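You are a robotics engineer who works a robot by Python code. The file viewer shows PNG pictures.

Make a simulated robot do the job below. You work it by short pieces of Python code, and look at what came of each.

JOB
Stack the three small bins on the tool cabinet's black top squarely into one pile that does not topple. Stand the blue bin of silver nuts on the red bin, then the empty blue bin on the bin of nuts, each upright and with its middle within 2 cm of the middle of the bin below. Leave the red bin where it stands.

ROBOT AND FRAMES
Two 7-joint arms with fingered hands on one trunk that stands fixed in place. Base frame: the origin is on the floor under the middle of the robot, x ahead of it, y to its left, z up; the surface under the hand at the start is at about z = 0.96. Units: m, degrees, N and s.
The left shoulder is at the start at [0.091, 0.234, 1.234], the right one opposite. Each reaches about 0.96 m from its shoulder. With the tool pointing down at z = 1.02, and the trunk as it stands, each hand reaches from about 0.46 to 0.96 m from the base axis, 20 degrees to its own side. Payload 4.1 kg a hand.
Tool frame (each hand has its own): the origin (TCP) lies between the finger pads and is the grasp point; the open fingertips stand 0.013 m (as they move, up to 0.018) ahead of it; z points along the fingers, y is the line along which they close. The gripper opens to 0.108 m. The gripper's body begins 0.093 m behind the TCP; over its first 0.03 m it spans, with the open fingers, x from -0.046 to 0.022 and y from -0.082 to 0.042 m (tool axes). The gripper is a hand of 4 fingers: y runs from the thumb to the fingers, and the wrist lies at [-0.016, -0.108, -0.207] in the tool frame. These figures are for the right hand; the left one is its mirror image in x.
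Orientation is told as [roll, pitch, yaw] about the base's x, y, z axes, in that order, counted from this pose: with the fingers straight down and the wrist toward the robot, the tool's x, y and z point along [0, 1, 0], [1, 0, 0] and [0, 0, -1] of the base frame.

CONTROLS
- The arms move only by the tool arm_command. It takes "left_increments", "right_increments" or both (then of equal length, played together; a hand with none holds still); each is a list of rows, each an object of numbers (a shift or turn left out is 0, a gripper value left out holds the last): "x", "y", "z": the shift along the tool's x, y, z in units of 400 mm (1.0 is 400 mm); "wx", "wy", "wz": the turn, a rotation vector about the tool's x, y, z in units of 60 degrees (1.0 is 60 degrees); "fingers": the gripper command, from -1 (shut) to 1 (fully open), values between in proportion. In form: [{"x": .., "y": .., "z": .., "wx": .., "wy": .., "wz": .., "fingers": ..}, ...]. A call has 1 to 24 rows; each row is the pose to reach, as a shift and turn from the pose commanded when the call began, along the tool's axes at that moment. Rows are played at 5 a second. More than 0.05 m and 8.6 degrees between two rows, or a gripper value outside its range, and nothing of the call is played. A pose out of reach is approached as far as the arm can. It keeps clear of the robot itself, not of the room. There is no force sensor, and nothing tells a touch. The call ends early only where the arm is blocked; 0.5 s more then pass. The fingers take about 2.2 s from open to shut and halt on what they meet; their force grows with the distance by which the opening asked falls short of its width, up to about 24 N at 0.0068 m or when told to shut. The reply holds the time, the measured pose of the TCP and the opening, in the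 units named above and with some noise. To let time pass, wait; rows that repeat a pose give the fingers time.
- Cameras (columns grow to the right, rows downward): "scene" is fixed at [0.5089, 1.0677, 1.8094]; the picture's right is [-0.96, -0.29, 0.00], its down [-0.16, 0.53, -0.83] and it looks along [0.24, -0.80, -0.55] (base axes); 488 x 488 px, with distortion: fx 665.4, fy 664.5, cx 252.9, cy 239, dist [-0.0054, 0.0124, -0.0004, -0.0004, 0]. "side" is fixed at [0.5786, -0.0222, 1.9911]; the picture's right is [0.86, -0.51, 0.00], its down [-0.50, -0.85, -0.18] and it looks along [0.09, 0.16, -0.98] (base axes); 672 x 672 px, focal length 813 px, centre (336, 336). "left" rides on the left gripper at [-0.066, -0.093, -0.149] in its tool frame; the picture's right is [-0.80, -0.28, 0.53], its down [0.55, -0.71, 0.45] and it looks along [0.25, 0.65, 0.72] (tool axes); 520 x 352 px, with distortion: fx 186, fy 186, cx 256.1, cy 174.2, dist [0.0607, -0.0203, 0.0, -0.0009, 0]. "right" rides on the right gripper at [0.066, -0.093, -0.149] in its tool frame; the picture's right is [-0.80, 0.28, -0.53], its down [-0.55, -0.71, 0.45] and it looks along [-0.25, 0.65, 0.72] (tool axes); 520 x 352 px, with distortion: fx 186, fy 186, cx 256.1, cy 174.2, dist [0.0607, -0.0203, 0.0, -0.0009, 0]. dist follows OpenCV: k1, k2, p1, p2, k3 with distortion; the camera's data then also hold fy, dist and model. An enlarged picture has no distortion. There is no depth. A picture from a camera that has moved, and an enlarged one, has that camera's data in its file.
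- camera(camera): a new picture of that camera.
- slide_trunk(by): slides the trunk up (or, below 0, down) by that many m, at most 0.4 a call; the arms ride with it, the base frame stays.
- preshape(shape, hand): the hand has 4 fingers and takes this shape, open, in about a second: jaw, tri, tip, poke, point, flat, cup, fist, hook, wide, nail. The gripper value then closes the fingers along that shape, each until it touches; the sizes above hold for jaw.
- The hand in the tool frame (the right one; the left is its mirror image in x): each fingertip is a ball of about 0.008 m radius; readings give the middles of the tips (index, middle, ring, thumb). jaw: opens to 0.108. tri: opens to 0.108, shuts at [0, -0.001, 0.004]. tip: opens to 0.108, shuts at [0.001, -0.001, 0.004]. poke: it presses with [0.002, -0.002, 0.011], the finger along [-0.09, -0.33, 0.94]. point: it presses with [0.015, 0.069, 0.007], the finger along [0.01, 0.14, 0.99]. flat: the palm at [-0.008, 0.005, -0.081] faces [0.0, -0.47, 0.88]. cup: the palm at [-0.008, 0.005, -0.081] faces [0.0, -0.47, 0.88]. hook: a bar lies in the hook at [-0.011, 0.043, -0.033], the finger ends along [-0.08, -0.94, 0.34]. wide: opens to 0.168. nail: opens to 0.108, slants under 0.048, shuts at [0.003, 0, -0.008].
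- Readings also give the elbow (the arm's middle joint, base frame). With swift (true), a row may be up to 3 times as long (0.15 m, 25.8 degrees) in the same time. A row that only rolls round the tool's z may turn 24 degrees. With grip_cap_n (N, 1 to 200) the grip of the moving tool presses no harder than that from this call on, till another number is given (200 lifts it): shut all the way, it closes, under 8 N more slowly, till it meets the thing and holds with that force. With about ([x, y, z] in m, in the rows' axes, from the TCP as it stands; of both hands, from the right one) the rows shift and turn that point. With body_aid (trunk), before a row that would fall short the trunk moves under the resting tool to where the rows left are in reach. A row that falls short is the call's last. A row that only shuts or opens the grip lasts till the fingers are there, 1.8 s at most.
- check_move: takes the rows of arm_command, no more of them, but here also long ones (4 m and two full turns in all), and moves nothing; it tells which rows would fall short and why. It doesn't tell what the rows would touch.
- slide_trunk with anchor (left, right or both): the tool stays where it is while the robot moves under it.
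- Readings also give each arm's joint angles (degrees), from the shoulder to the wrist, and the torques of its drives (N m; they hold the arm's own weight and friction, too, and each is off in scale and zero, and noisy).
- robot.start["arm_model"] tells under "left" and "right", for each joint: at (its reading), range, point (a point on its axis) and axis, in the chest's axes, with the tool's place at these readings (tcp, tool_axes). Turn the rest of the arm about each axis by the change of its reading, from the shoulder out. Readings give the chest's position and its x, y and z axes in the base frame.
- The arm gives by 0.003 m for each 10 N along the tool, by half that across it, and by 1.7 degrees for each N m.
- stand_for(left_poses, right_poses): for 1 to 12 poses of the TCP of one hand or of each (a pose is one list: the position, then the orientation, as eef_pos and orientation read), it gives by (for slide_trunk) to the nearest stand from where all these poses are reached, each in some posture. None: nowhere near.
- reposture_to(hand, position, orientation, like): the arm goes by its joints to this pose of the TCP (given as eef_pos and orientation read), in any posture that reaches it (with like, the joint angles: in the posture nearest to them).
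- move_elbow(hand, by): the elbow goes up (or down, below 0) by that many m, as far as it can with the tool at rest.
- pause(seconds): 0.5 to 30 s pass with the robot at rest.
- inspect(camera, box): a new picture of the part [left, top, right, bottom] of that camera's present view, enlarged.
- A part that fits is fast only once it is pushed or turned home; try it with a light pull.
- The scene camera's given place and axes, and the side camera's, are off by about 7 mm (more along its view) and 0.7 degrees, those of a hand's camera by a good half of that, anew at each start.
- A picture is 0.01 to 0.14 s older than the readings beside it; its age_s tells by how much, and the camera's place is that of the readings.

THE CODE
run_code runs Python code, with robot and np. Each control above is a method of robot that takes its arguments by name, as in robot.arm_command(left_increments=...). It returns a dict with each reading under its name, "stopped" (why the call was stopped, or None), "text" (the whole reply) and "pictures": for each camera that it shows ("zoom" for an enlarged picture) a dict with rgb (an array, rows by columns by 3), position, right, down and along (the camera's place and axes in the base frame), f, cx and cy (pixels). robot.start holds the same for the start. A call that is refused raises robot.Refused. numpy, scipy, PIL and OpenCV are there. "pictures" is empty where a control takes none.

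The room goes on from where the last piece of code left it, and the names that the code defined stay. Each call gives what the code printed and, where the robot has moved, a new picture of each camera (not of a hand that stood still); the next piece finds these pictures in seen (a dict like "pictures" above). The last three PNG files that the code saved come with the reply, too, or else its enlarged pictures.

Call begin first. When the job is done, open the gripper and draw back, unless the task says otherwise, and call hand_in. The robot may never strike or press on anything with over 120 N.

Request:
begin()

```text
The code runs in /workdir/runs/start0.
time: 0.0
left_eef_pos: [0.5618, 0.3017, 1.2598]
left_orientation: [0.0, 0.0, 0.0]
left_grip_width: 0.1074
left_shape: jaw
left_fingertips: [[-0.0089, 0.0616, 0.0027], [0.0099, 0.0611, 0.0043], [0.028, 0.0623, -0.0006], [0.0066, -0.0609, 0.001]]
left_joint angles: [75.4, 79.5, -32.6, 104.6, -97.6, 95.7, -139.1]
left_joint torques: [15.83, 7.79, 7.92, -0.17, 0.35, -0.62, -0.25]
left_elbow: [0.2827, 0.557, 1.3112]
right_eef_pos: [0.6718, -0.1996, 1.2179]
right_orientation: [0.0, 0.1, 0.0]
right_grip_width: 0.1077
right_shape: jaw
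right_fingertips: [[0.0094, 0.0612, 0.0036], [-0.0105, 0.0615, 0.0037], [-0.0287, 0.0617, -0.0002], [-0.0061, -0.0606, 0.0024]]
right_joint angles: [76.4, 56.5, -42.0, 112.3, 65.3, -99.5, 62.9]
right_joint torques: [23.08, 7.07, 9.92, -0.13, -1.8, 0.43, 0.01]
right_elbow: [0.3976, -0.4665, 1.2515]
trunk travel left (down, up): [-0.725, 0.215]
chest position: [0.0043, 0.0009, 1.2184]
chest axes: [[1.0, 0.0, -0.0042], [0.0, 1.0, -0.0006], [0.0042, 0.0006, 1.0]]
at 0 s; pictures: scene, right, left, side
```

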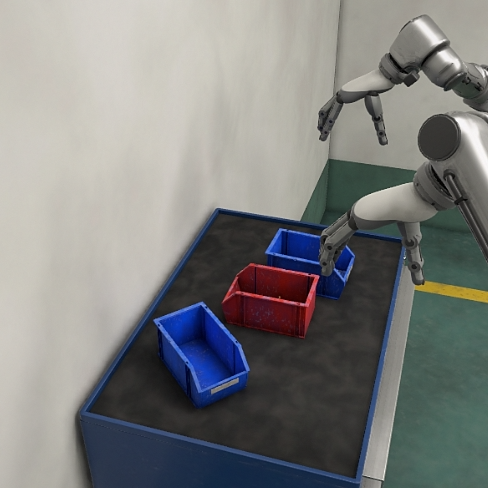

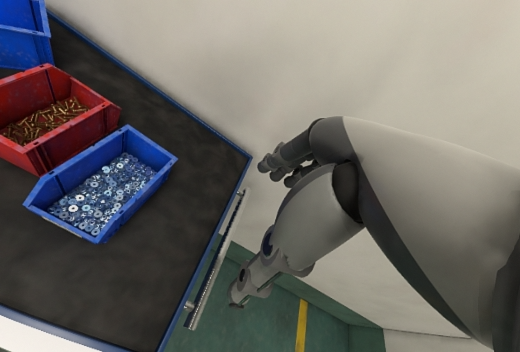

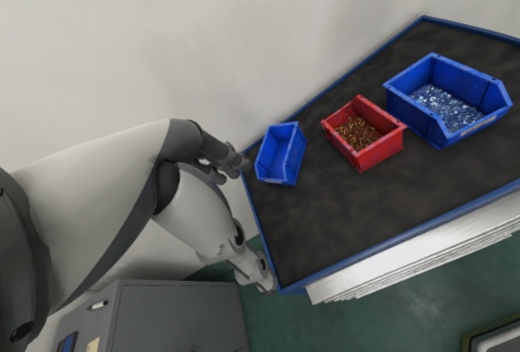

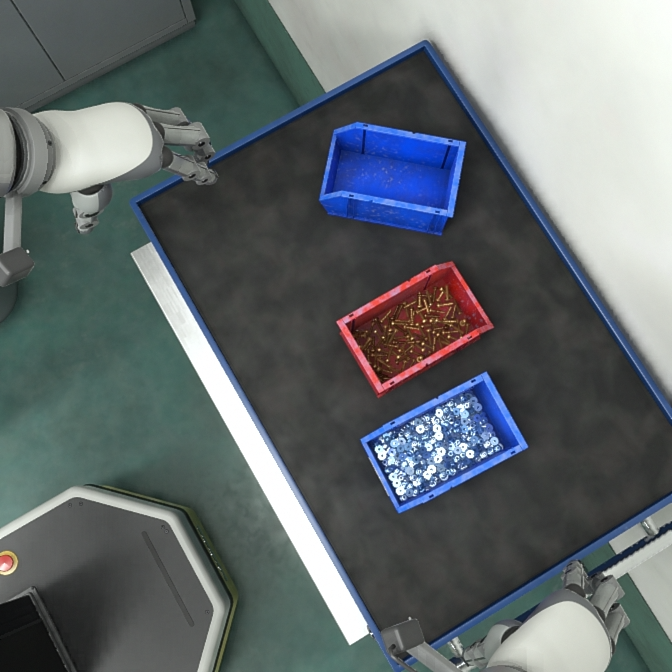

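```python
import numpy as np, cv2
from PIL import Image
print(robot.start.keys())
for k,v in robot.start['pictures'].items():
    print(k,{a:b for a,b in v.items() if a!='rgb'})
print(robot.start['arm_model'])
Z={}
for n,b in dict(nut=[345,350,545,550],red=[320,230,520,430],emp=[295,80,495,280]).items():
    r=robot.inspect(camera='side',box=b)
    Z[n]=r['pictures']['zoom']
    print({a:b for a,b in Z[n].items() if a!='rgb'}, Z[n]['rgb'].shape)
    Image.fromarray(Z[n]['rgb']).save(f'z_{n}.png')
```

```text
dict_keys(['stopped', 'text', 'time', 'left_eef_pos', 'left_orientation', 'left_grip_width', 'left_shape', 'left_fingertips', 'left_joint angles', 'left_joint torques', 'left_elbow', 'right_eef_pos', 'right_orientation', 'right_grip_width', 'right_shape', 'right_fingertips', 'right_joint angles', 'right_joint torques', 'right_elbow', 'trunk travel left (down, up)', 'chest position', 'chest axes', 'pictures', 'arm_model'])
scene {'position': array([0.5089, 1.0677, 1.8094]), 'right': array([-0.9568, -0.2909,  0.    ]), 'down': array([-0.1603,  0.5274, -0.8343]), 'along': array([ 0.2427, -0.7983, -0.5512]), 'f': 665.4, 'cx': 252.9, 'cy': 239.0, 'fy': 664.5, 'dist': array([-0.0054,  0.0124, -0.0004, -0.0004,  0.    ]), 'model': 'radial', 'age_s': 0.026}
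right {'position': array([ 0.5786, -0.1335,  1.3663]), 'right': array([ 0.2849, -0.7976,  0.5316]), 'down': array([-0.7062, -0.5496, -0.4463]), 'along': array([ 0.6482, -0.2483, -0.7198]), 'f': 186.0, 'cx': 256.1, 'cy': 174.2, 'fy': 186.0, 'dist': array([ 0.0607, -0.0203,  0.    , -0.0009,  0.    ]), 'model': 'radial', 'age_s': 0.02}
left {'position': array([0.4674, 0.235 , 1.4088]), 'right': array([-0.2834, -0.7976, -0.5326]), 'down': array([-0.7067,  0.549 , -0.4463]), 'along': array([ 0.6483,  0.2499, -0.7192]), 'f': 186.0, 'cx': 256.1, 'cy': 174.2, 'fy': 186.0, 'dist': array([ 0.0607, -0.0203,  0.    , -0.0009,  0.    ]), 'model': 'radial', 'age_s': 0.051}
side {'position': array([ 0.5786, -0.0222,  1.9911]), 'right': array([ 0.8625, -0.5061,  0.    ]), 'down': array([-0.4976, -0.8481, -0.1822]), 'along': array([ 0.0922,  0.1571, -0.9833]), 'f': 813.3, 'cx': 336.0, 'cy': 336.0, 'age_s': 0.049}
{'left': {'at': [75.35, 79.52, -32.59, 104.59, -97.61, 95.66, -139.09], 'range': [[-66.0, 170.0], [-23.0, 147.0], [-147.0, 147.0], [2.0, 144.0], [-164.0, 164.0], [-115.0, 115.0], [-172.0, 172.0]], 'point': [[0.0649, 0.165, 0.0007], [0.0859, 0.2338, 0.0163], [0.1374, 0.3349, 0.0338], [0.2789, 0.557, 0.0932], [0.3547, 0.5114, 0.159], [0.4414, 0.3158, 0.2531], [0.4748, 0.3159, 0.2094]], 'axis': [[0.0012, -0.9552, -0.296], [0.249, -0.2864, 0.9252], [-0.4486, -0.8807, -0.1519], [0.589, -0.1635, -0.7914], [-0.5375, 0.652, -0.5348], [0.5201, 0.7555, 0.3984], [-0.6076, -0.0005, 0.7943]], 'slides': [False, False, False, False, False, False, False], 'tcp': [0.5511, 0.2998, 0.0469], 'tool_axes': [[0.0, 1.0, 0.0006], [1.0, 0.0, 0.0072], [0.0072, 0.0006, -1.0]]}, 'right': {'at': [76.39, 56.51, -42.02, 112.33, 65.32, -99.55, 62.93], 'range': [[-66.0, 170.0], [-23.0, 147.0], [-147.0, 147.0],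 [2.0, 144.0], [-164.0, 164.0], [-115.0, 115.0], [-172.0, 172.0]], 'point': [[0.0649, -0.1663, 0.0005], [0.086, -0.235, 0.0164], [0.1723, -0.3107, 0.0183], [0.3923, -0.466, 0.0366], [0.4483, -0.3843, 0.0851], [0.5518, -0.2169, 0.2113], [0.5852, -0.2169, 0.1676]], 'axis': [[-0.0012, -0.9555, 0.295], [-0.2315, -0.2867, -0.9296], [0.7519, -0.6591, 0.0161], [-0.3037, -0.3246, 0.8958], [0.2557, 0.8779, 0.4048], [0.7072, -0.4553, 0.5409], [0.6076, 0.0003, -0.7942]], 'slides': [False, False, False, False, False, False, False], 'tcp': [0.6615, -0.2007, 0.0051], 'tool_axes': [[0.0, 1.0, 0.0004], [1.0, 0.0, 0.0073], [0.0073, 0.0004, -1.0]]}}
{'position': array([ 0.5786, -0.0222,  1.9911]), 'right': array([ 0.8625, -0.5061,  0.    ]), 'down': array([-0.4976, -0.8481, -0.1822]), 'along': array([ 0.0922,  0.1571, -0.9833]), 'f': 2732.6, 'cx': -30.2, 'cy': -47.0, 'age_s': 0.049} (672, 672, 3)
{'position': array([ 0.5786, -0.0222,  1.9911]), 'right': array([ 0.8625, -0.5061,  0.    ]), 'down': array([-0.4976, -0.8481, -0.1822]), 'along': array([ 0.0922,  0.1571, -0.9833]), 'f': 2732.6, 'cx': 53.8, 'cy': 356.2, 'age_s': 0.049} (672, 672, 3)
{'position': array([ 0.5786, -0.0222,  1.9911]), 'right': array([ 0.8625, -0.5061,  0.    ]), 'down': array([-0.4976, -0.8481, -0.1822]), 'along': array([ 0.0922,  0.1571, -0.9833]), 'f': 2732.6, 'cx': 137.8, 'cy': 860.2, 'age_s': 0.049} (672, 672, 3)
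at 0 s; pictures: z_nut.png, z_red.png, z_emp.png
```

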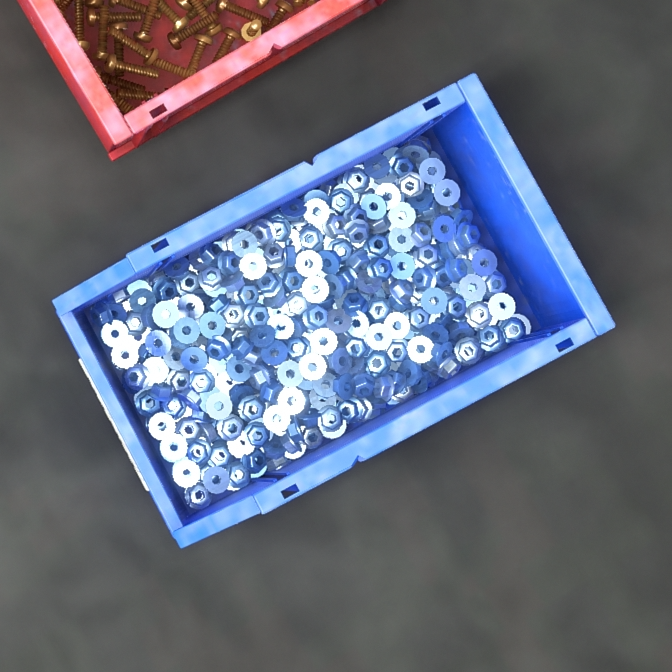

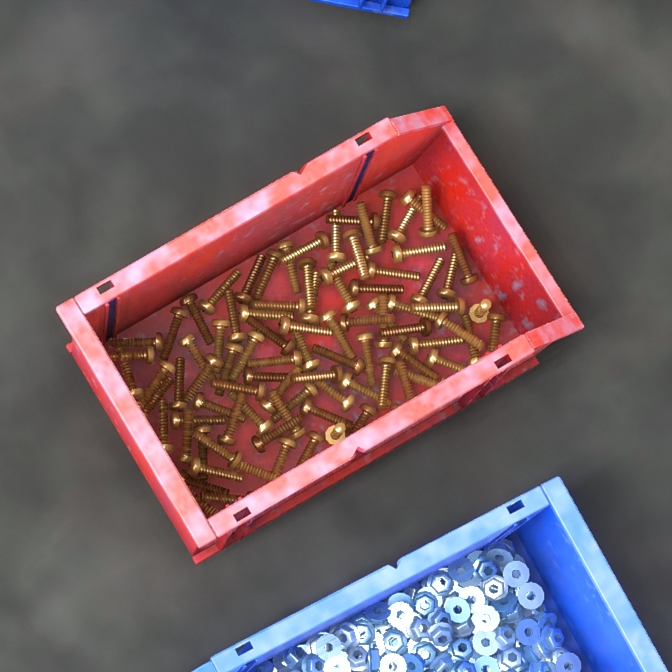

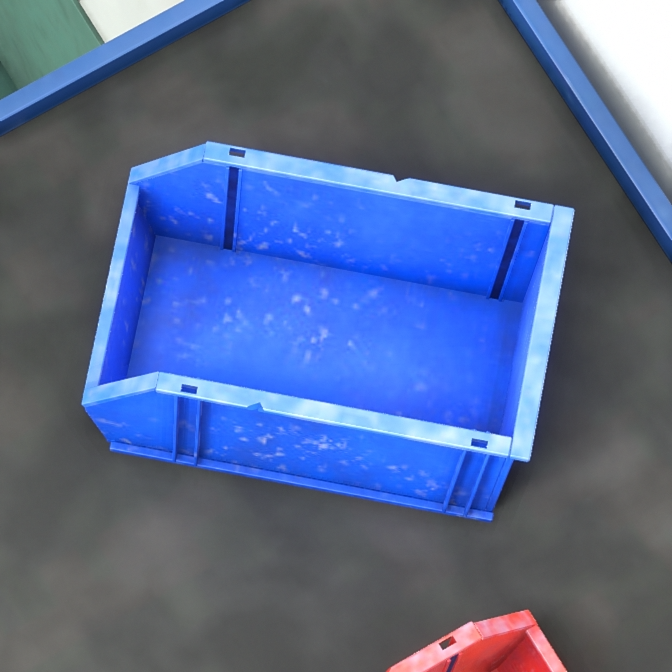

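```python
for n,b in dict(snut=[255,210,365,320],sred=[215,245,325,355],semp=[140,295,260,415]).items():
    r=robot.inspect(camera='scene',box=b)
    Z[n]=r['pictures']['zoom']
    print({a:b for a,b in Z[n].items() if a!='rgb'}, Z[n]['rgb'].shape)
    Image.fromarray(Z[n]['rgb']).resize((976,976),Image.LANCZOS).save(f'z_{n}.png')
```

```text
{'position': array([0.5089, 1.0677, 1.8094]), 'right': array([-0.9568, -0.2909,  0.    ]), 'down': array([-0.1603,  0.5274, -0.8343]), 'along': array([ 0.2427, -0.7983, -0.5512]), 'f': 2947.5, 'cx': -9.2, 'cy': 128.5, 'age_s': 0.026} (488, 488, 3)
{'position': array([0.5089, 1.0677, 1.8094]), 'right': array([-0.9568, -0.2909,  0.    ]), 'down': array([-0.1603,  0.5274, -0.8343]), 'along': array([ 0.2427, -0.7983, -0.5512]), 'f': 2947.5, 'cx': 168.1, 'cy': -26.7, 'age_s': 0.026} (488, 488, 3)
{'position': array([0.5089, 1.0677, 1.8094]), 'right': array([-0.9568, -0.2909,  0.    ]), 'down': array([-0.1603,  0.5274, -0.8343]), 'along': array([ 0.2427, -0.7983, -0.5512]), 'f': 2699.5, 'cx': 458.5, 'cy': -227.5, 'age_s': 0.026} (488, 488, 3)
at 0 s; pictures: z_snut.png, z_sred.png, z_semp.png
```

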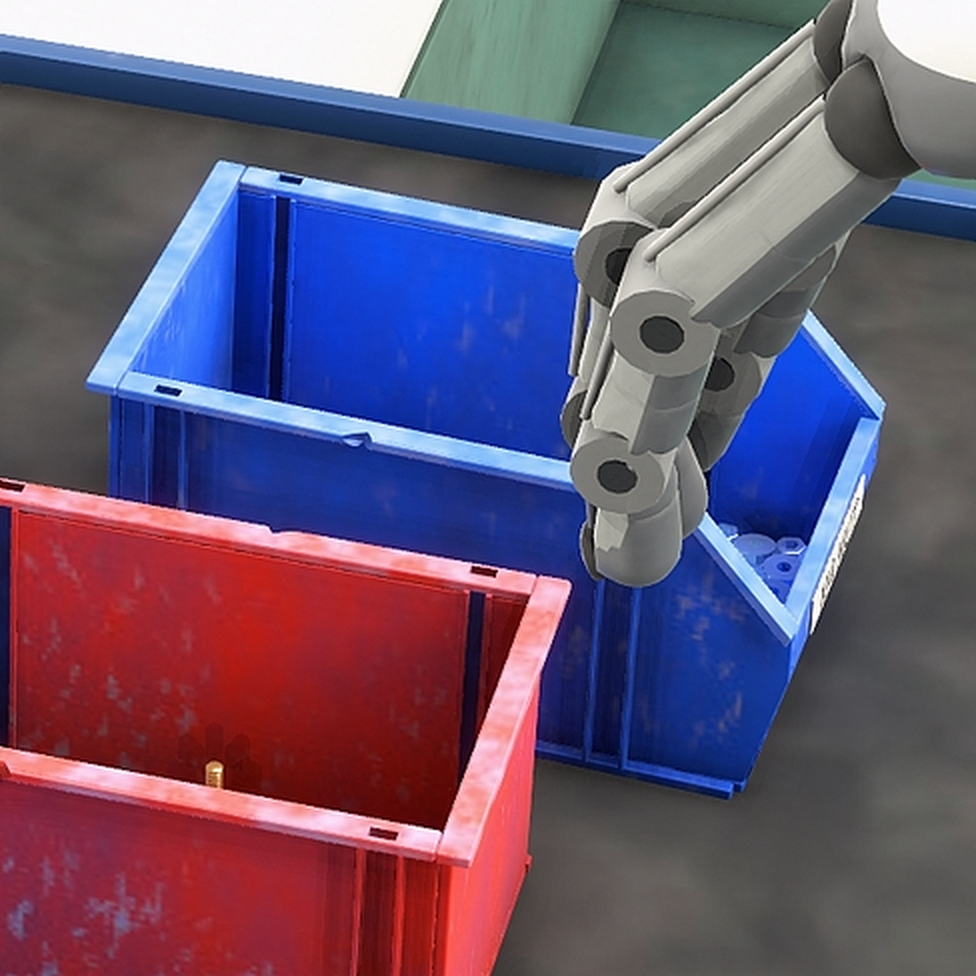

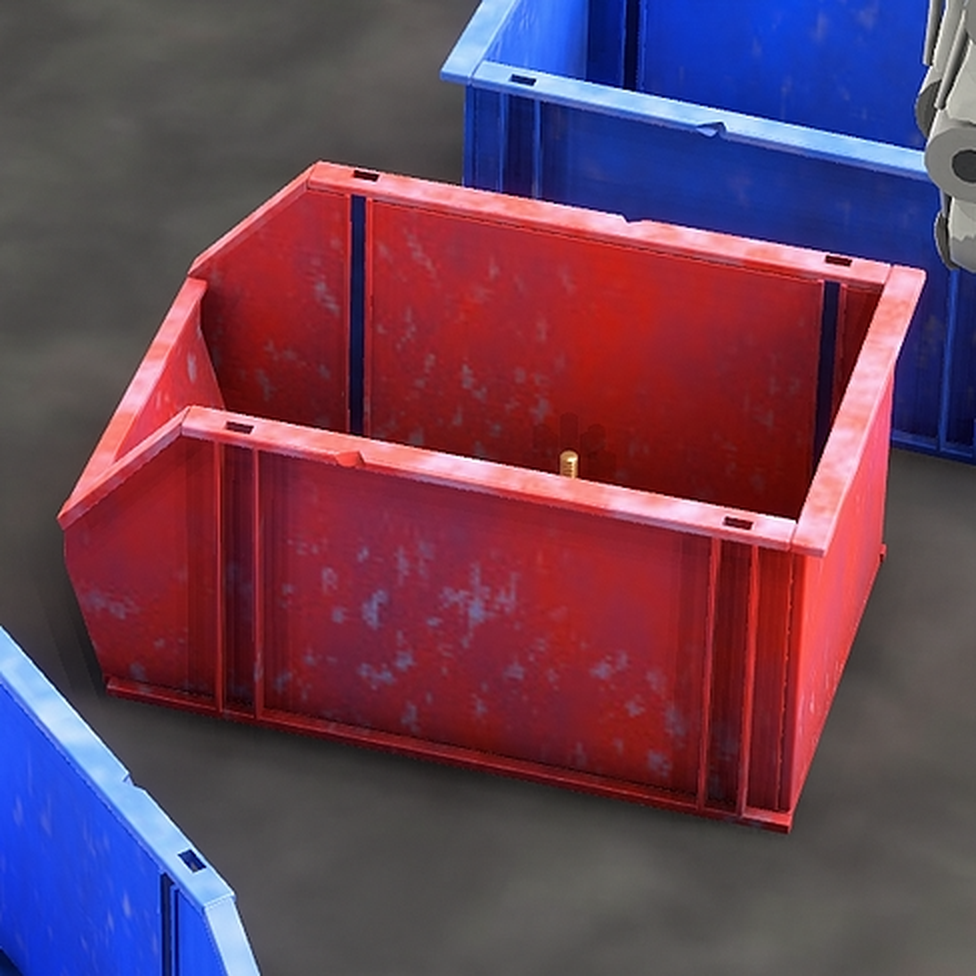

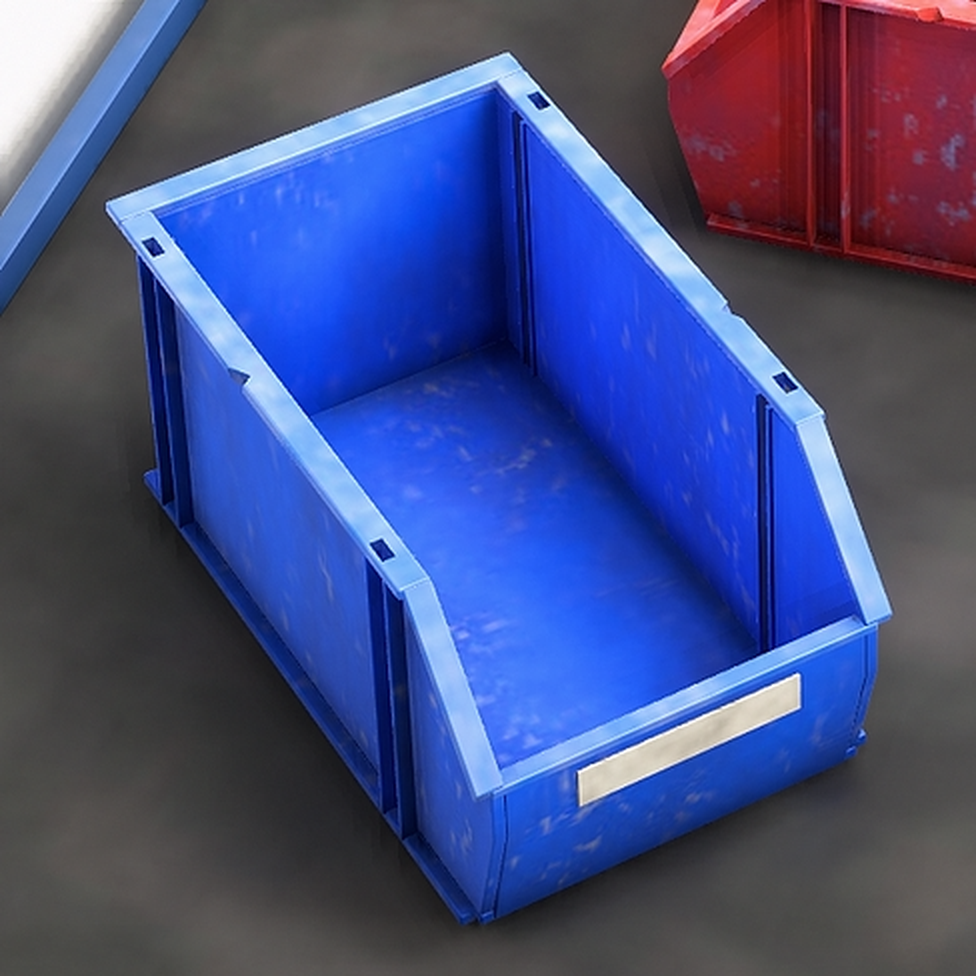

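```python
def ray(c,u,v,s=1):
    if s!=1: u=(u+0.5)/s-0.5; v=(v+0.5)/s-0.5
    x=(u-c['cx'])/c['f']; y=(v-c['cy'])/c.get('fy',c['f'])
    if 'dist' in c and c['dist'] is not None:
        K=np.array([[c['f'],0,c['cx']],[0,c.get('fy',c['f']),c['cy']],[0,0,1]])
        p=cv2.undistortPoints(np.array([[[u,v]]],float),K,np.array(c['dist']))[0,0]; x,y=p
    d=x*c['right']+y*c['down']+c['along']
    return np.array(c['position']),d/np.linalg.norm(d)
def tri(*rs):
    A=np.zeros((3,3));b=np.zeros(3)
    for p,d in rs:
        M=np.eye(3)-np.outer(d,d);A+=M;b+=M@p
    X=np.linalg.solve(A,b)
    return X,[round(float(np.linalg.norm(np.cross(X-p,d))),4) for p,d in rs]
def onz(r,z):
    p,d=r; return p+d*(z-p[2])/d[2]
def proj(c,X):
    X=np.atleast_2d(X)-c['position']
    q=np.stack([X@c['right'],X@c['down'],X@c['along']],1)
    K=np.array([[c['f'],0,c['cx']],[0,c.get('fy',c['f']),c['cy']],[0,0,1]])
    return cv2.projectPoints(q,np.zeros(3),np.zeros(3),K,np.array(c.get('dist',np.zeros(5)),float))[0][:,0]
np.set_printoptions(precision=4,suppress=True)
obs={
 'red':[('hBL',(106,287),(738,522)),('hFL',(363,138),(239,427)),('hFR',(503,360),(366,175)),('hBR',(241,513),(838,260)),
   ('cBL',(56,306),(826,549)),('cBR',(197,552),(926,270)),('lipL',(446,106),(58,516)),('lipR',(583,325),(189,270)),('kneeL',(387,118),(183,424)),('kneeR',(529,343),(320,161)),('footBL',(67,347),(789,831))],
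 'nut':[('hBL',(432,104),(168,389)),('hBR',(564,344),(290,178)),('cBL',(475,73),(85,383)),('cBR',(615,326),(220,161)),('lipL',(53,302),(791,639)),('lipR',(181,547),(885,403))],
 'emp':[('hFL',(237,152),(382,548)),('hBL',(522,204),(152,246)),('hBR',(479,443),(538,101)),('hFR',(189,389),(785,382)),('cBL',(574,208),(106,204)),('cBR',(530,458),(507,52)),('lipL',(131,168),(476,795)),('lipR',(82,403),(892,614)),('footFR',(110,449),(866,738))]}
T={}
for n,l in obs.items():
    for nm,a,b in l:
        X,e=tri(ray(Z[n],*a),ray(Z['s'+n],*b,s=2)); T[n,nm]=X
        print(n,nm,X,e)
```

```text
red hBL [0.7002 0.1416 1.045 ] [0.0043, 0.0043]
red hFL [0.8072 0.1421 1.0452] [0.0044, 0.0044]
red hFR [0.8075 0.0483 1.0455] [0.0045, 0.0045]
red hBR [0.7001 0.0485 1.0457] [0.0047, 0.0047]
red cBL [0.6812 0.1446 1.0449] [0.0041, 0.0041]
red cBR [0.6807 0.0447 1.0444] [0.0054, 0.0054]
red lipL [0.848  0.1427 1.0121] [0.0044, 0.0044]
red lipR [0.849  0.0473 1.0093] [0.0052, 0.0052]
red kneeL [0.8188 0.1441 1.0448] [0.0046, 0.0046]
red kneeR [0.8181 0.0487 1.0474] [0.0045, 0.0045]
red footBL [0.6855 0.1427 0.9656] [0.0046, 0.0046]
nut hBL [0.784  0.0018 1.0455] [0.0048, 0.0048]
nut hBR [ 0.779  -0.0913  1.0462] [0.0051, 0.0051]
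nut cBL [0.8031 0.0035 1.0443] [0.0049, 0.0049]
nut cBR [ 0.7975 -0.0951  1.0452] [0.005, 0.005]
nut lipL [0.6368 0.0106 1.0138] [0.0049, 0.0049]
nut lipR [ 0.632  -0.0851  1.0151] [0.005, 0.005]
emp hFL [0.8379 0.3412 1.0448] [0.004, 0.004]
emp hBL [0.9185 0.2705 1.0449] [0.0044, 0.0044]
emp hBR [0.8564 0.1999 1.0446] [0.0044, 0.0044]
emp hFR [0.7759 0.2708 1.0445] [0.0041, 0.0041]
emp cBL [0.9344 0.2597 1.044 ] [0.0042, 0.0042]
emp cBR [0.8693 0.1857 1.0445] [0.0043, 0.0043]
emp lipL [0.8087 0.3688 1.0116] [0.0042, 0.0042]
emp lipR [0.7449 0.2965 1.0114] [0.004, 0.004]
emp footFR [0.7527 0.2893 0.966 ] [0.0043, 0.0043]
at 0 s; pictures: none, as the robot has not moved
```

```python
from scipy.spatial.transform import Rotation as Rot, Slerp
R0=np.array([[0,1,0],[1,0,0],[0,0,-1.]]).T
def Rof(o): return Rot.from_euler('xyz',o,degrees=True).as_matrix()@R0
def oof(R): return Rot.from_matrix(R@R0.T).as_euler('xyz',degrees=True)
last=robot.start
def pose(h,r=None):
    r=r or last
    return np.array(r[h+'_eef_pos']),Rof(r[h+'_orientation'])
def row(p0,Ra,p,R,f=None):
    d=Ra.T@(np.array(p)-p0)/0.4; w=Rot.from_matrix(Ra.T@R).as_rotvec(degrees=True)/60
    o=dict(x=float(d[0]),y=float(d[1]),z=float(d[2]),wx=float(w[0]),wy=float(w[1]),wz=float(w[2]))
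    if f is not None:o['fingers']=float(f)
    return o
def sf(h,ps):
    try:
        r=robot.stand_for(**{h+'_poses':[[float(a) for a in p] for p in ps]})
        return r['text']
    except robot.Refused as e: return 'REF '+str(e)
for h,p in [('left',[0.72,-0.043,1.025,0,0,-93]),('left',[0.72,-0.043,1.025,0,0,87]),('right',[0.72,-0.043,1.025,0,0,87]),('right',[0.72,-0.043,1.025,0,0,-93]),
   ('left',[0.76,0.095,1.11,0,0,-90]),('left',[0.76,0.095,1.11,0,0,90]),('right',[0.76,0.095,1.11,0,0,90]),('right',[0.76,0.095,1.11,0,0,-90]),
   ('left',[0.843,0.274,1.025,0,0,49]),('left',[0.843,0.274,1.025,0,0,-131]),('left',[0.76,0.095,1.19,0,0,-90]),('left',[0.76,0.095,1.19,0,0,90])]:
    print(h,p,sf(h,[p]))
# cabinet corners
c=robot.start['pictures']['side']
for uv in [(427,41),(132,203),(398,668),(671,425),(671,500)]: print(uv,onz(ray(c,*uv),0.972))
```

```text
left [0.72, -0.043, 1.025, 0, 0, -93] by: 0.0
left [0.72, -0.043, 1.025, 0, 0, 87] by: None
right [0.72, -0.043, 1.025, 0, 0, 87] by: 0.0
right [0.72, -0.043, 1.025, 0, 0, -93] by: 0.0
left [0.76, 0.095, 1.11, 0, 0, -90] by: 0.0
left [0.76, 0.095, 1.11, 0, 0, 90] by: None
right [0.76, 0.095, 1.11, 0, 0, 90] by: None
right [0.76, 0.095, 1.11, 0, 0, -90] by: None
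left [0.843, 0.274, 1.025, 0, 0, 49] by: 0.0
left [0.843, 0.274, 1.025, 0, 0, -131] by: None
left [0.76, 0.095, 1.19, 0, 0, -90] by: 0.1
left [0.76, 0.095, 1.19, 0, 0, 90] by: None
(427, 41) [0.9888 0.4312 0.972 ]
(132, 203) [0.5329 0.4296 0.972 ]
(398, 668) [ 0.5351 -0.2416  0.972 ]
(671, 425) [ 0.9778 -0.1687  0.972 ]
(671, 500) [ 0.9254 -0.2444  0.972 ]
at 0 s; pictures: scene, side
```

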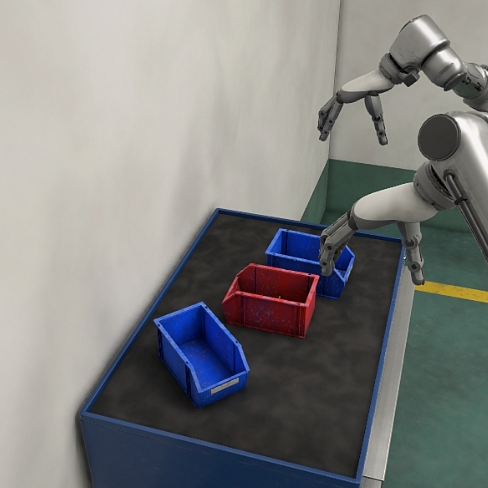

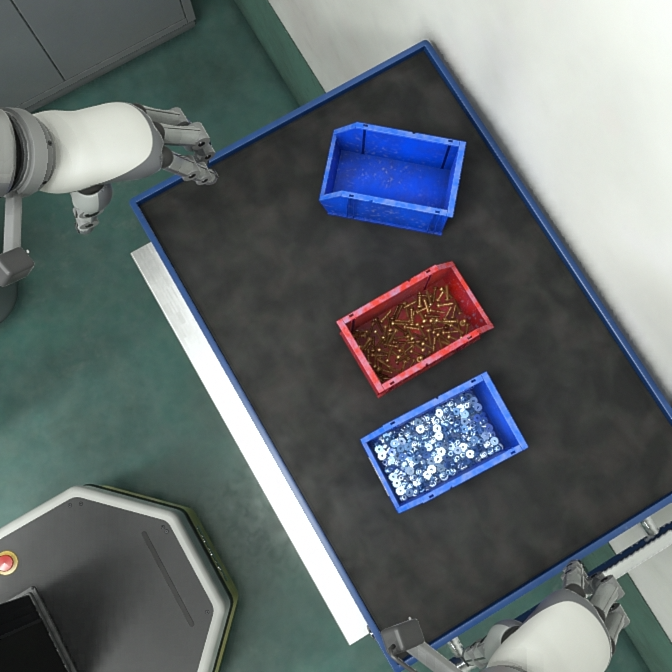

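```python
def zoom(cam,box,name,up=1):
    r=robot.inspect(camera=cam,box=[int(round(b)) for b in box]); z=r['pictures']['zoom']; Z[name]=z
    z['readings']={k:v for k,v in r.items() if k not in('pictures','text')}
    im=Image.fromarray(z['rgb'])
    if up!=1: im=im.resize((im.width*up,im.height*up),Image.LANCZOS)
    im.save(f'z_{name}.png'); return z
z=zoom('scene',[305,160,445,300],'sl0',2)
z=zoom('scene',[300,45,410,155],'sr0',2)
z=zoom('side',[50,75,230,255],'dl0')
print(z['readings'])
```

```text
{'stopped': None, '3.73 times; it has an f, cx and cy of its own': ''}
at 0 s; pictures: z_sl0.png, z_sr0.png, z_dl0.png
```

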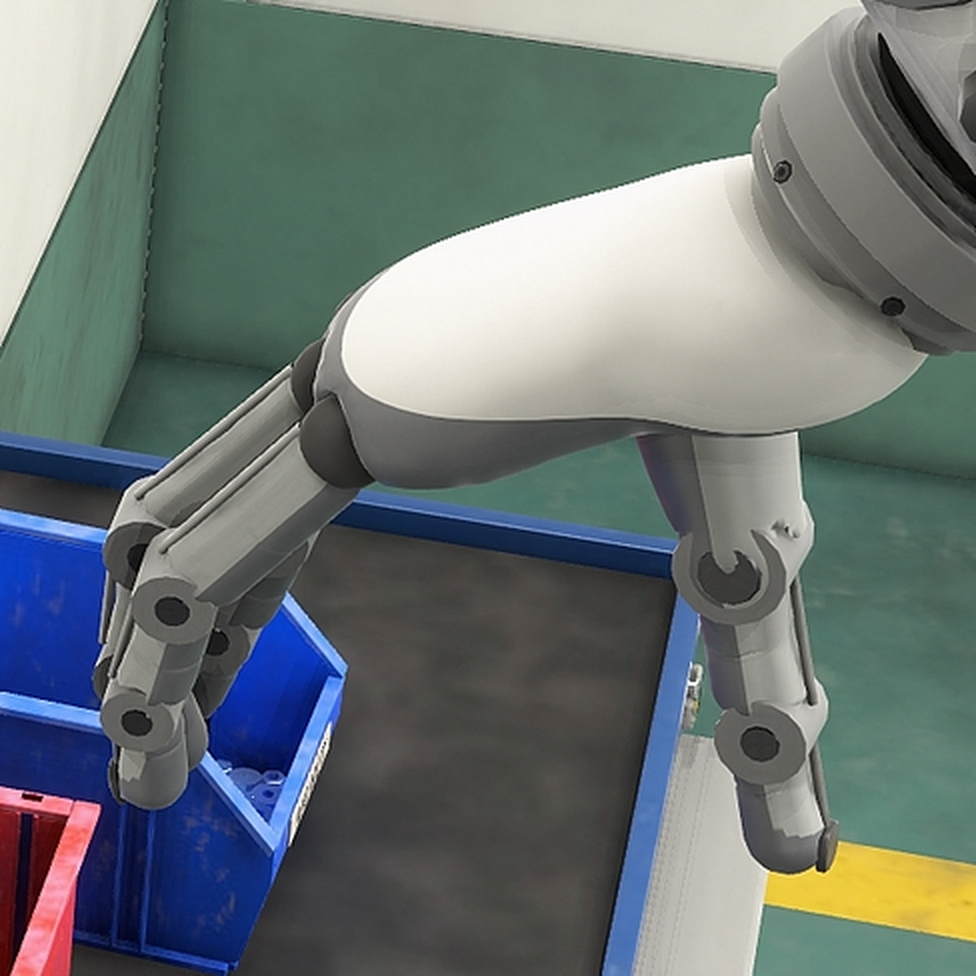

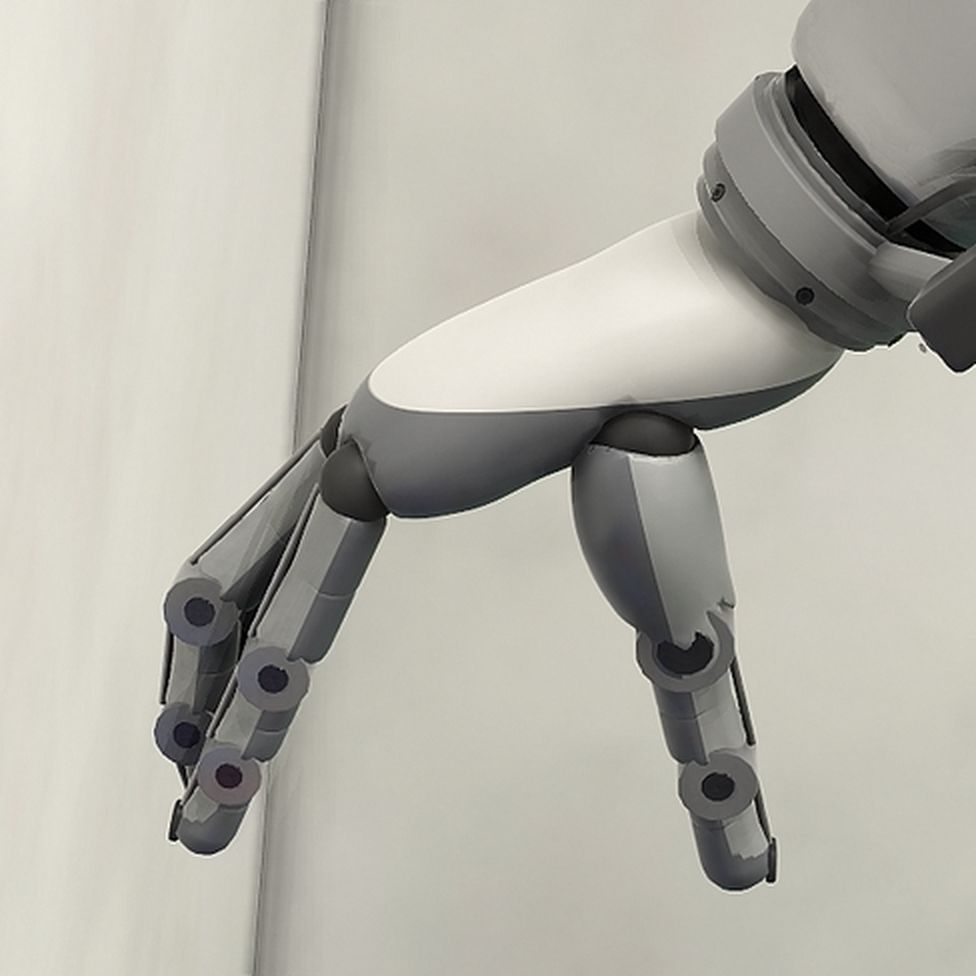

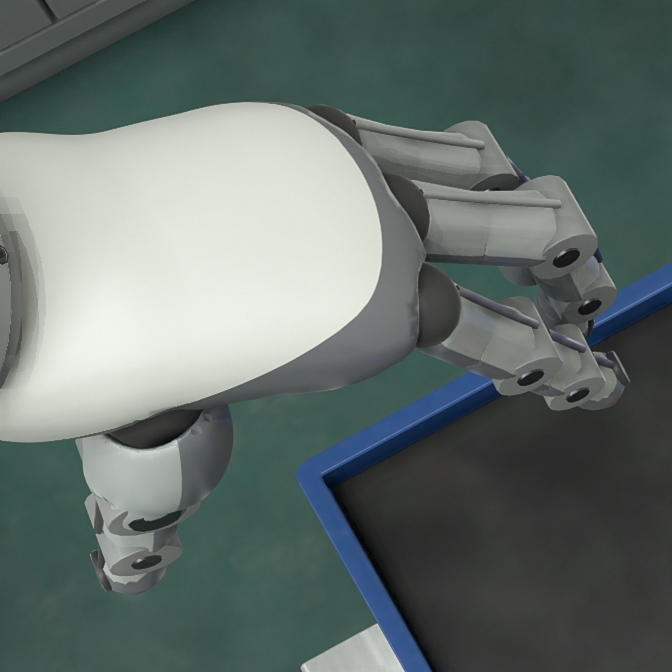

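```python
def upd(r):
    global last
    last=r
    if r.get('stopped'): print('STOPPED',r['stopped'])
    return r
def show(h,r=None):
    r=r or last
    print(h,'t',r['time'],r[h+'_eef_pos'],r[h+'_orientation'],'w',r[h+'_grip_width'],'J',r[h+'_joint angles'],'el',r[h+'_elbow'])
def path(h,p,R,step=0.025,astep=5,ease=True,f=None):
    p0,Ra=pose(h); p=np.array(p,float)
    if R is None: R=Ra
    rv=Rot.from_matrix(Ra.T@R).as_rotvec()
    m=max(np.linalg.norm(p-p0)/step,np.degrees(np.linalg.norm(rv))/astep)
    n=max(1,int(np.ceil(m*(1.57 if ease else 1))))
    s=np.arange(1,n+1)/n
    if ease: s=(1-np.cos(np.pi*s))/2
    return p0,Ra,[(p0+(p-p0)*t,Ra@Rot.from_rotvec(rv*t).as_matrix()) for t in s]
def go(h,p,o=None,step=0.025,astep=5,ease=True,f=None,check=False,**kw):
    R=None if o is None else (Rof(o) if np.ndim(o)==1 else o)
    p0,Ra,P=path(h,p,R,step,astep,ease)
    if check:
        idx=np.unique(np.linspace(0,len(P)-1,min(24,len(P))).round().astype(int))
        print(robot.check_move(**{h+'_increments':[row(p0,Ra,*P[i]) for i in idx]})['text']); return
    for i in range(0,len(P),24):
        ch=P[i:i+24]
        r=upd(robot.arm_command(**{h+'_increments':[row(p0,Ra,a,b,f) for a,b in ch]},**kw))
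        p0,Ra=ch[-1]
        e=np.linalg.norm(pose(h)[0]-p0)
        if r.get('stopped') or e>0.01:
            print('ERR',e,r['text']); raise RuntimeError('move fell short')
    show(h); return r
# bin model: x from back edge to front, y left, z from rim top
HO=dict(hBL=[0.019,0.0467,0],hFL=[0.1262,0.0467,0],hFR=[0.1262,-0.0467,0],hBR=[0.019,-0.0467,0])
B=dict(red=[0.6811,0.0949,1.0453,0.1],nut=[0.8005,-0.0458,1.0458,176.9],emp=[0.9018,0.2227,1.0447,138.7])
def bpt(b,q): 
    return np.array(b[:3])+Rot.from_euler('z',b[3],degrees=True).apply(np.array(q,float))
def zoom_on(cam,pts,name,m=8,up=1):
    c=robot.camera(camera=cam)['pictures'][cam]
    uv=proj(c,pts); H,W=c['rgb'].shape[:2]
    lo=uv.min(0)-m; hi=uv.max(0)+m; ce=(lo+hi)/2
    w=max(hi[0]-lo[0],(hi[1]-lo[1])*W/H); w=min(w,W); h=w*H/W
    x0=np.clip(ce[0]-w/2,0,W-w); y0=np.clip(ce[1]-h/2,0,H-h)
    return zoom(cam,[x0,y0,x0+w,y0+h],name,up)
def rimpts(b): return bpt(b,[[0,.05,0],[0,-.05,0],[.14,.05,0],[.14,-.05,0]])
for cam in['left','right']:
    for n in ['red','nut']:
        z=zoom_on(cam,rimpts(B[n]),f'{cam}0_{n}',up=2); print(cam,n,z['f'],z['rgb'].shape,z['position'],z['along'])
go('right',[0.62,-0.36,1.22],[0,0,0],check=True)
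```

```text
left red 842.6 (353, 520, 3) [0.4674 0.235  1.4088] [ 0.6483  0.2499 -0.7192]
left nut 707.5 (353, 520, 3) [0.4674 0.235  1.4088] [ 0.6483  0.2499 -0.7192]
right red 549.6 (353, 520, 3) [ 0.5786 -0.1335  1.3663] [ 0.6482 -0.2483 -0.7198]
right nut 598.0 (353, 520, 3) [ 0.5786 -0.1335  1.3663] [ 0.6482 -0.2483 -0.7198]
every row is in reach
right fingertips at the last pose, as now bent (base frame): [[0.679, -0.351, 1.217], [0.68, -0.37, 1.217], [0.68, -0.388, 1.221], [0.557, -0.367, 1.218]]
at 0 s; pictures: scene, side, z_left0_nut.png, z_right0_red.png, z_right0_nut.png
```

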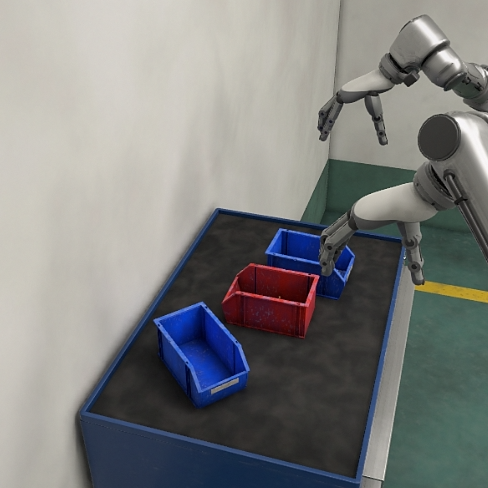

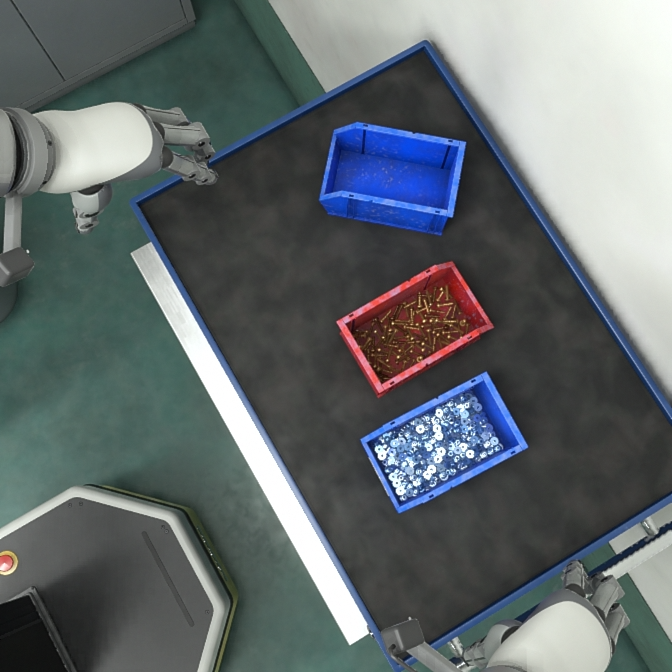

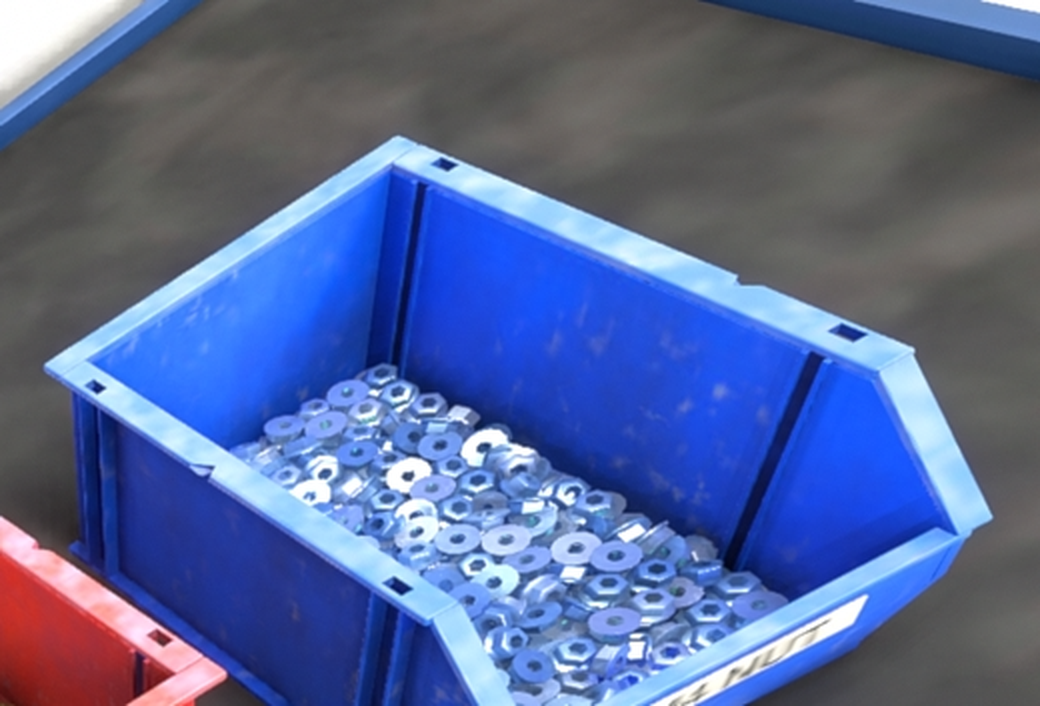

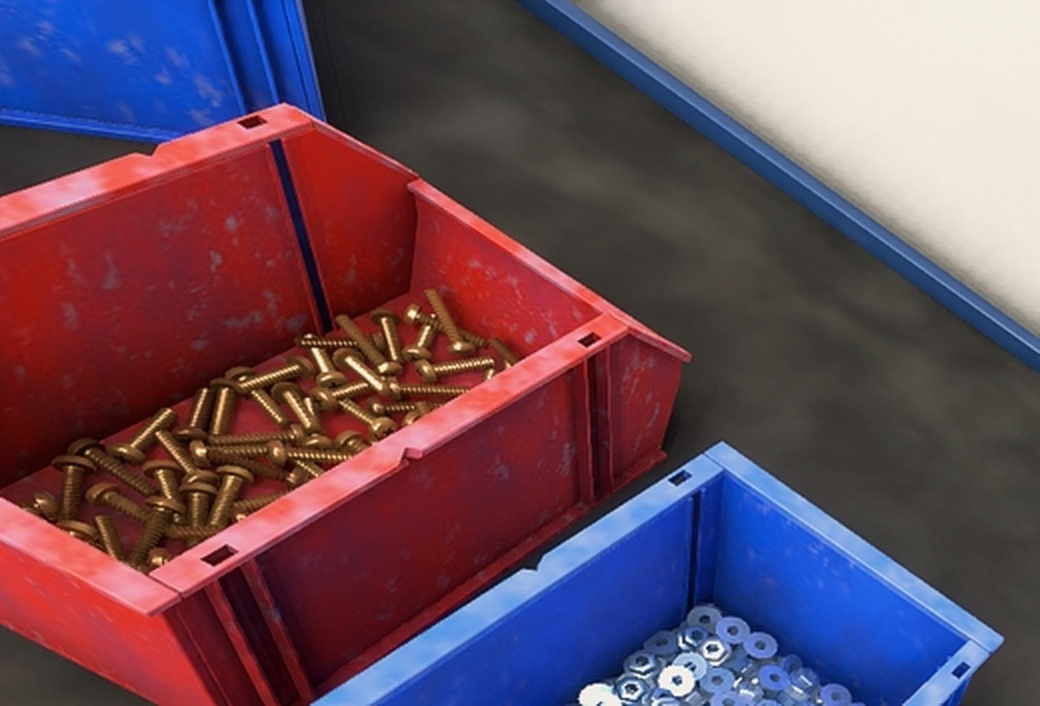

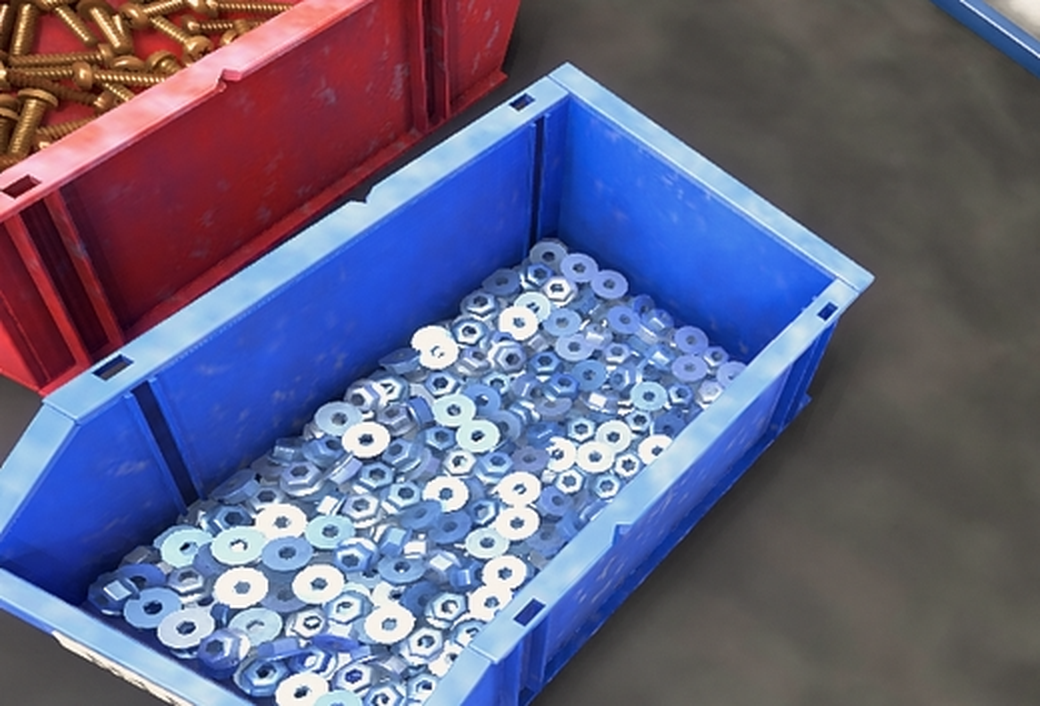

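```python
VW=[]  # (name, cam, hand pose)
for cam in['left','right']:
    for n in ['red','nut']:
        Z[f'{cam}0_{n}']['hp']=pose(cam); VW.append((f'{cam}0_{n}',cam))
for n in ['red','nut','emp']:
    VW.append((n,'side')); VW.append(('s'+n,'scene'))
def views(cam,tag,ns=('red','nut','emp'),m=8):
    c=robot.camera(camera=cam)['pictures'][cam]; H,W=c['rgb'].shape[:2]
    for n in ns:
        ctr=bpt(B[n],[0.07,0,0]); d=ctr-c['position']
        if d@c['along']/np.linalg.norm(d)<0.55: continue
        uv=proj(c,ctr)[0]
        if not(0<uv[0]<W and 0<uv[1]<H): continue
        z=zoom_on(cam,rimpts(B[n]),f'{cam}{tag}_{n}',m=m); 
        if cam in('left','right'): z['hp']=pose(cam)
        VW.append((f'{cam}{tag}_{n}',cam))
views('left','0b',['emp'])
go('right',[0.60,-0.36,1.20],[0,0,0]); views('right','1')
go('left',[0.68,0.22,1.19],[0,0,0],check=True)
go('left',[0.68,0.22,1.19],[0,0,0]); views('left','1')
print(VW)
```

```text
right t 3.5 [0.5997, -0.3601, 1.2] [-0.1, 0.1, 0.0] w 0.1077 J [56.5, 80.7, -26.7, 122.8, 75.5, -89.1, 52.5] el [0.2562, -0.5815, 1.255]
every row is in reach
left fingertips at the last pose, as now bent (base frame): [[0.739, 0.211, 1.186], [0.739, 0.23, 1.186], [0.74, 0.248, 1.19], [0.617, 0.227, 1.188]]
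left t 6.4 [0.6785, 0.2192, 1.1898] [0.0, 0.0, 0.0] w 0.1074 J [78.4, 61.0, -42.6, 91.1, -111.9, 90.1, -138.3] el [0.3808, 0.4841, 1.2768]
[('left0_red', 'left'), ('left0_nut', 'left'), ('right0_red', 'right'), ('right0_nut', 'right'), ('red', 'side'), ('sred', 'scene'), ('nut', 'side'), ('snut', 'scene'), ('emp', 'side'), ('semp', 'scene'), ('left0b_emp', 'left'), ('right1_nut', 'right'), ('left1_red', 'left'), ('left1_nut', 'left'), ('left1_emp', 'left')]
at 6 s; pictures: scene, right, left, side, z_left1_red.png, z_left1_nut.png, z_left1_emp.png
```

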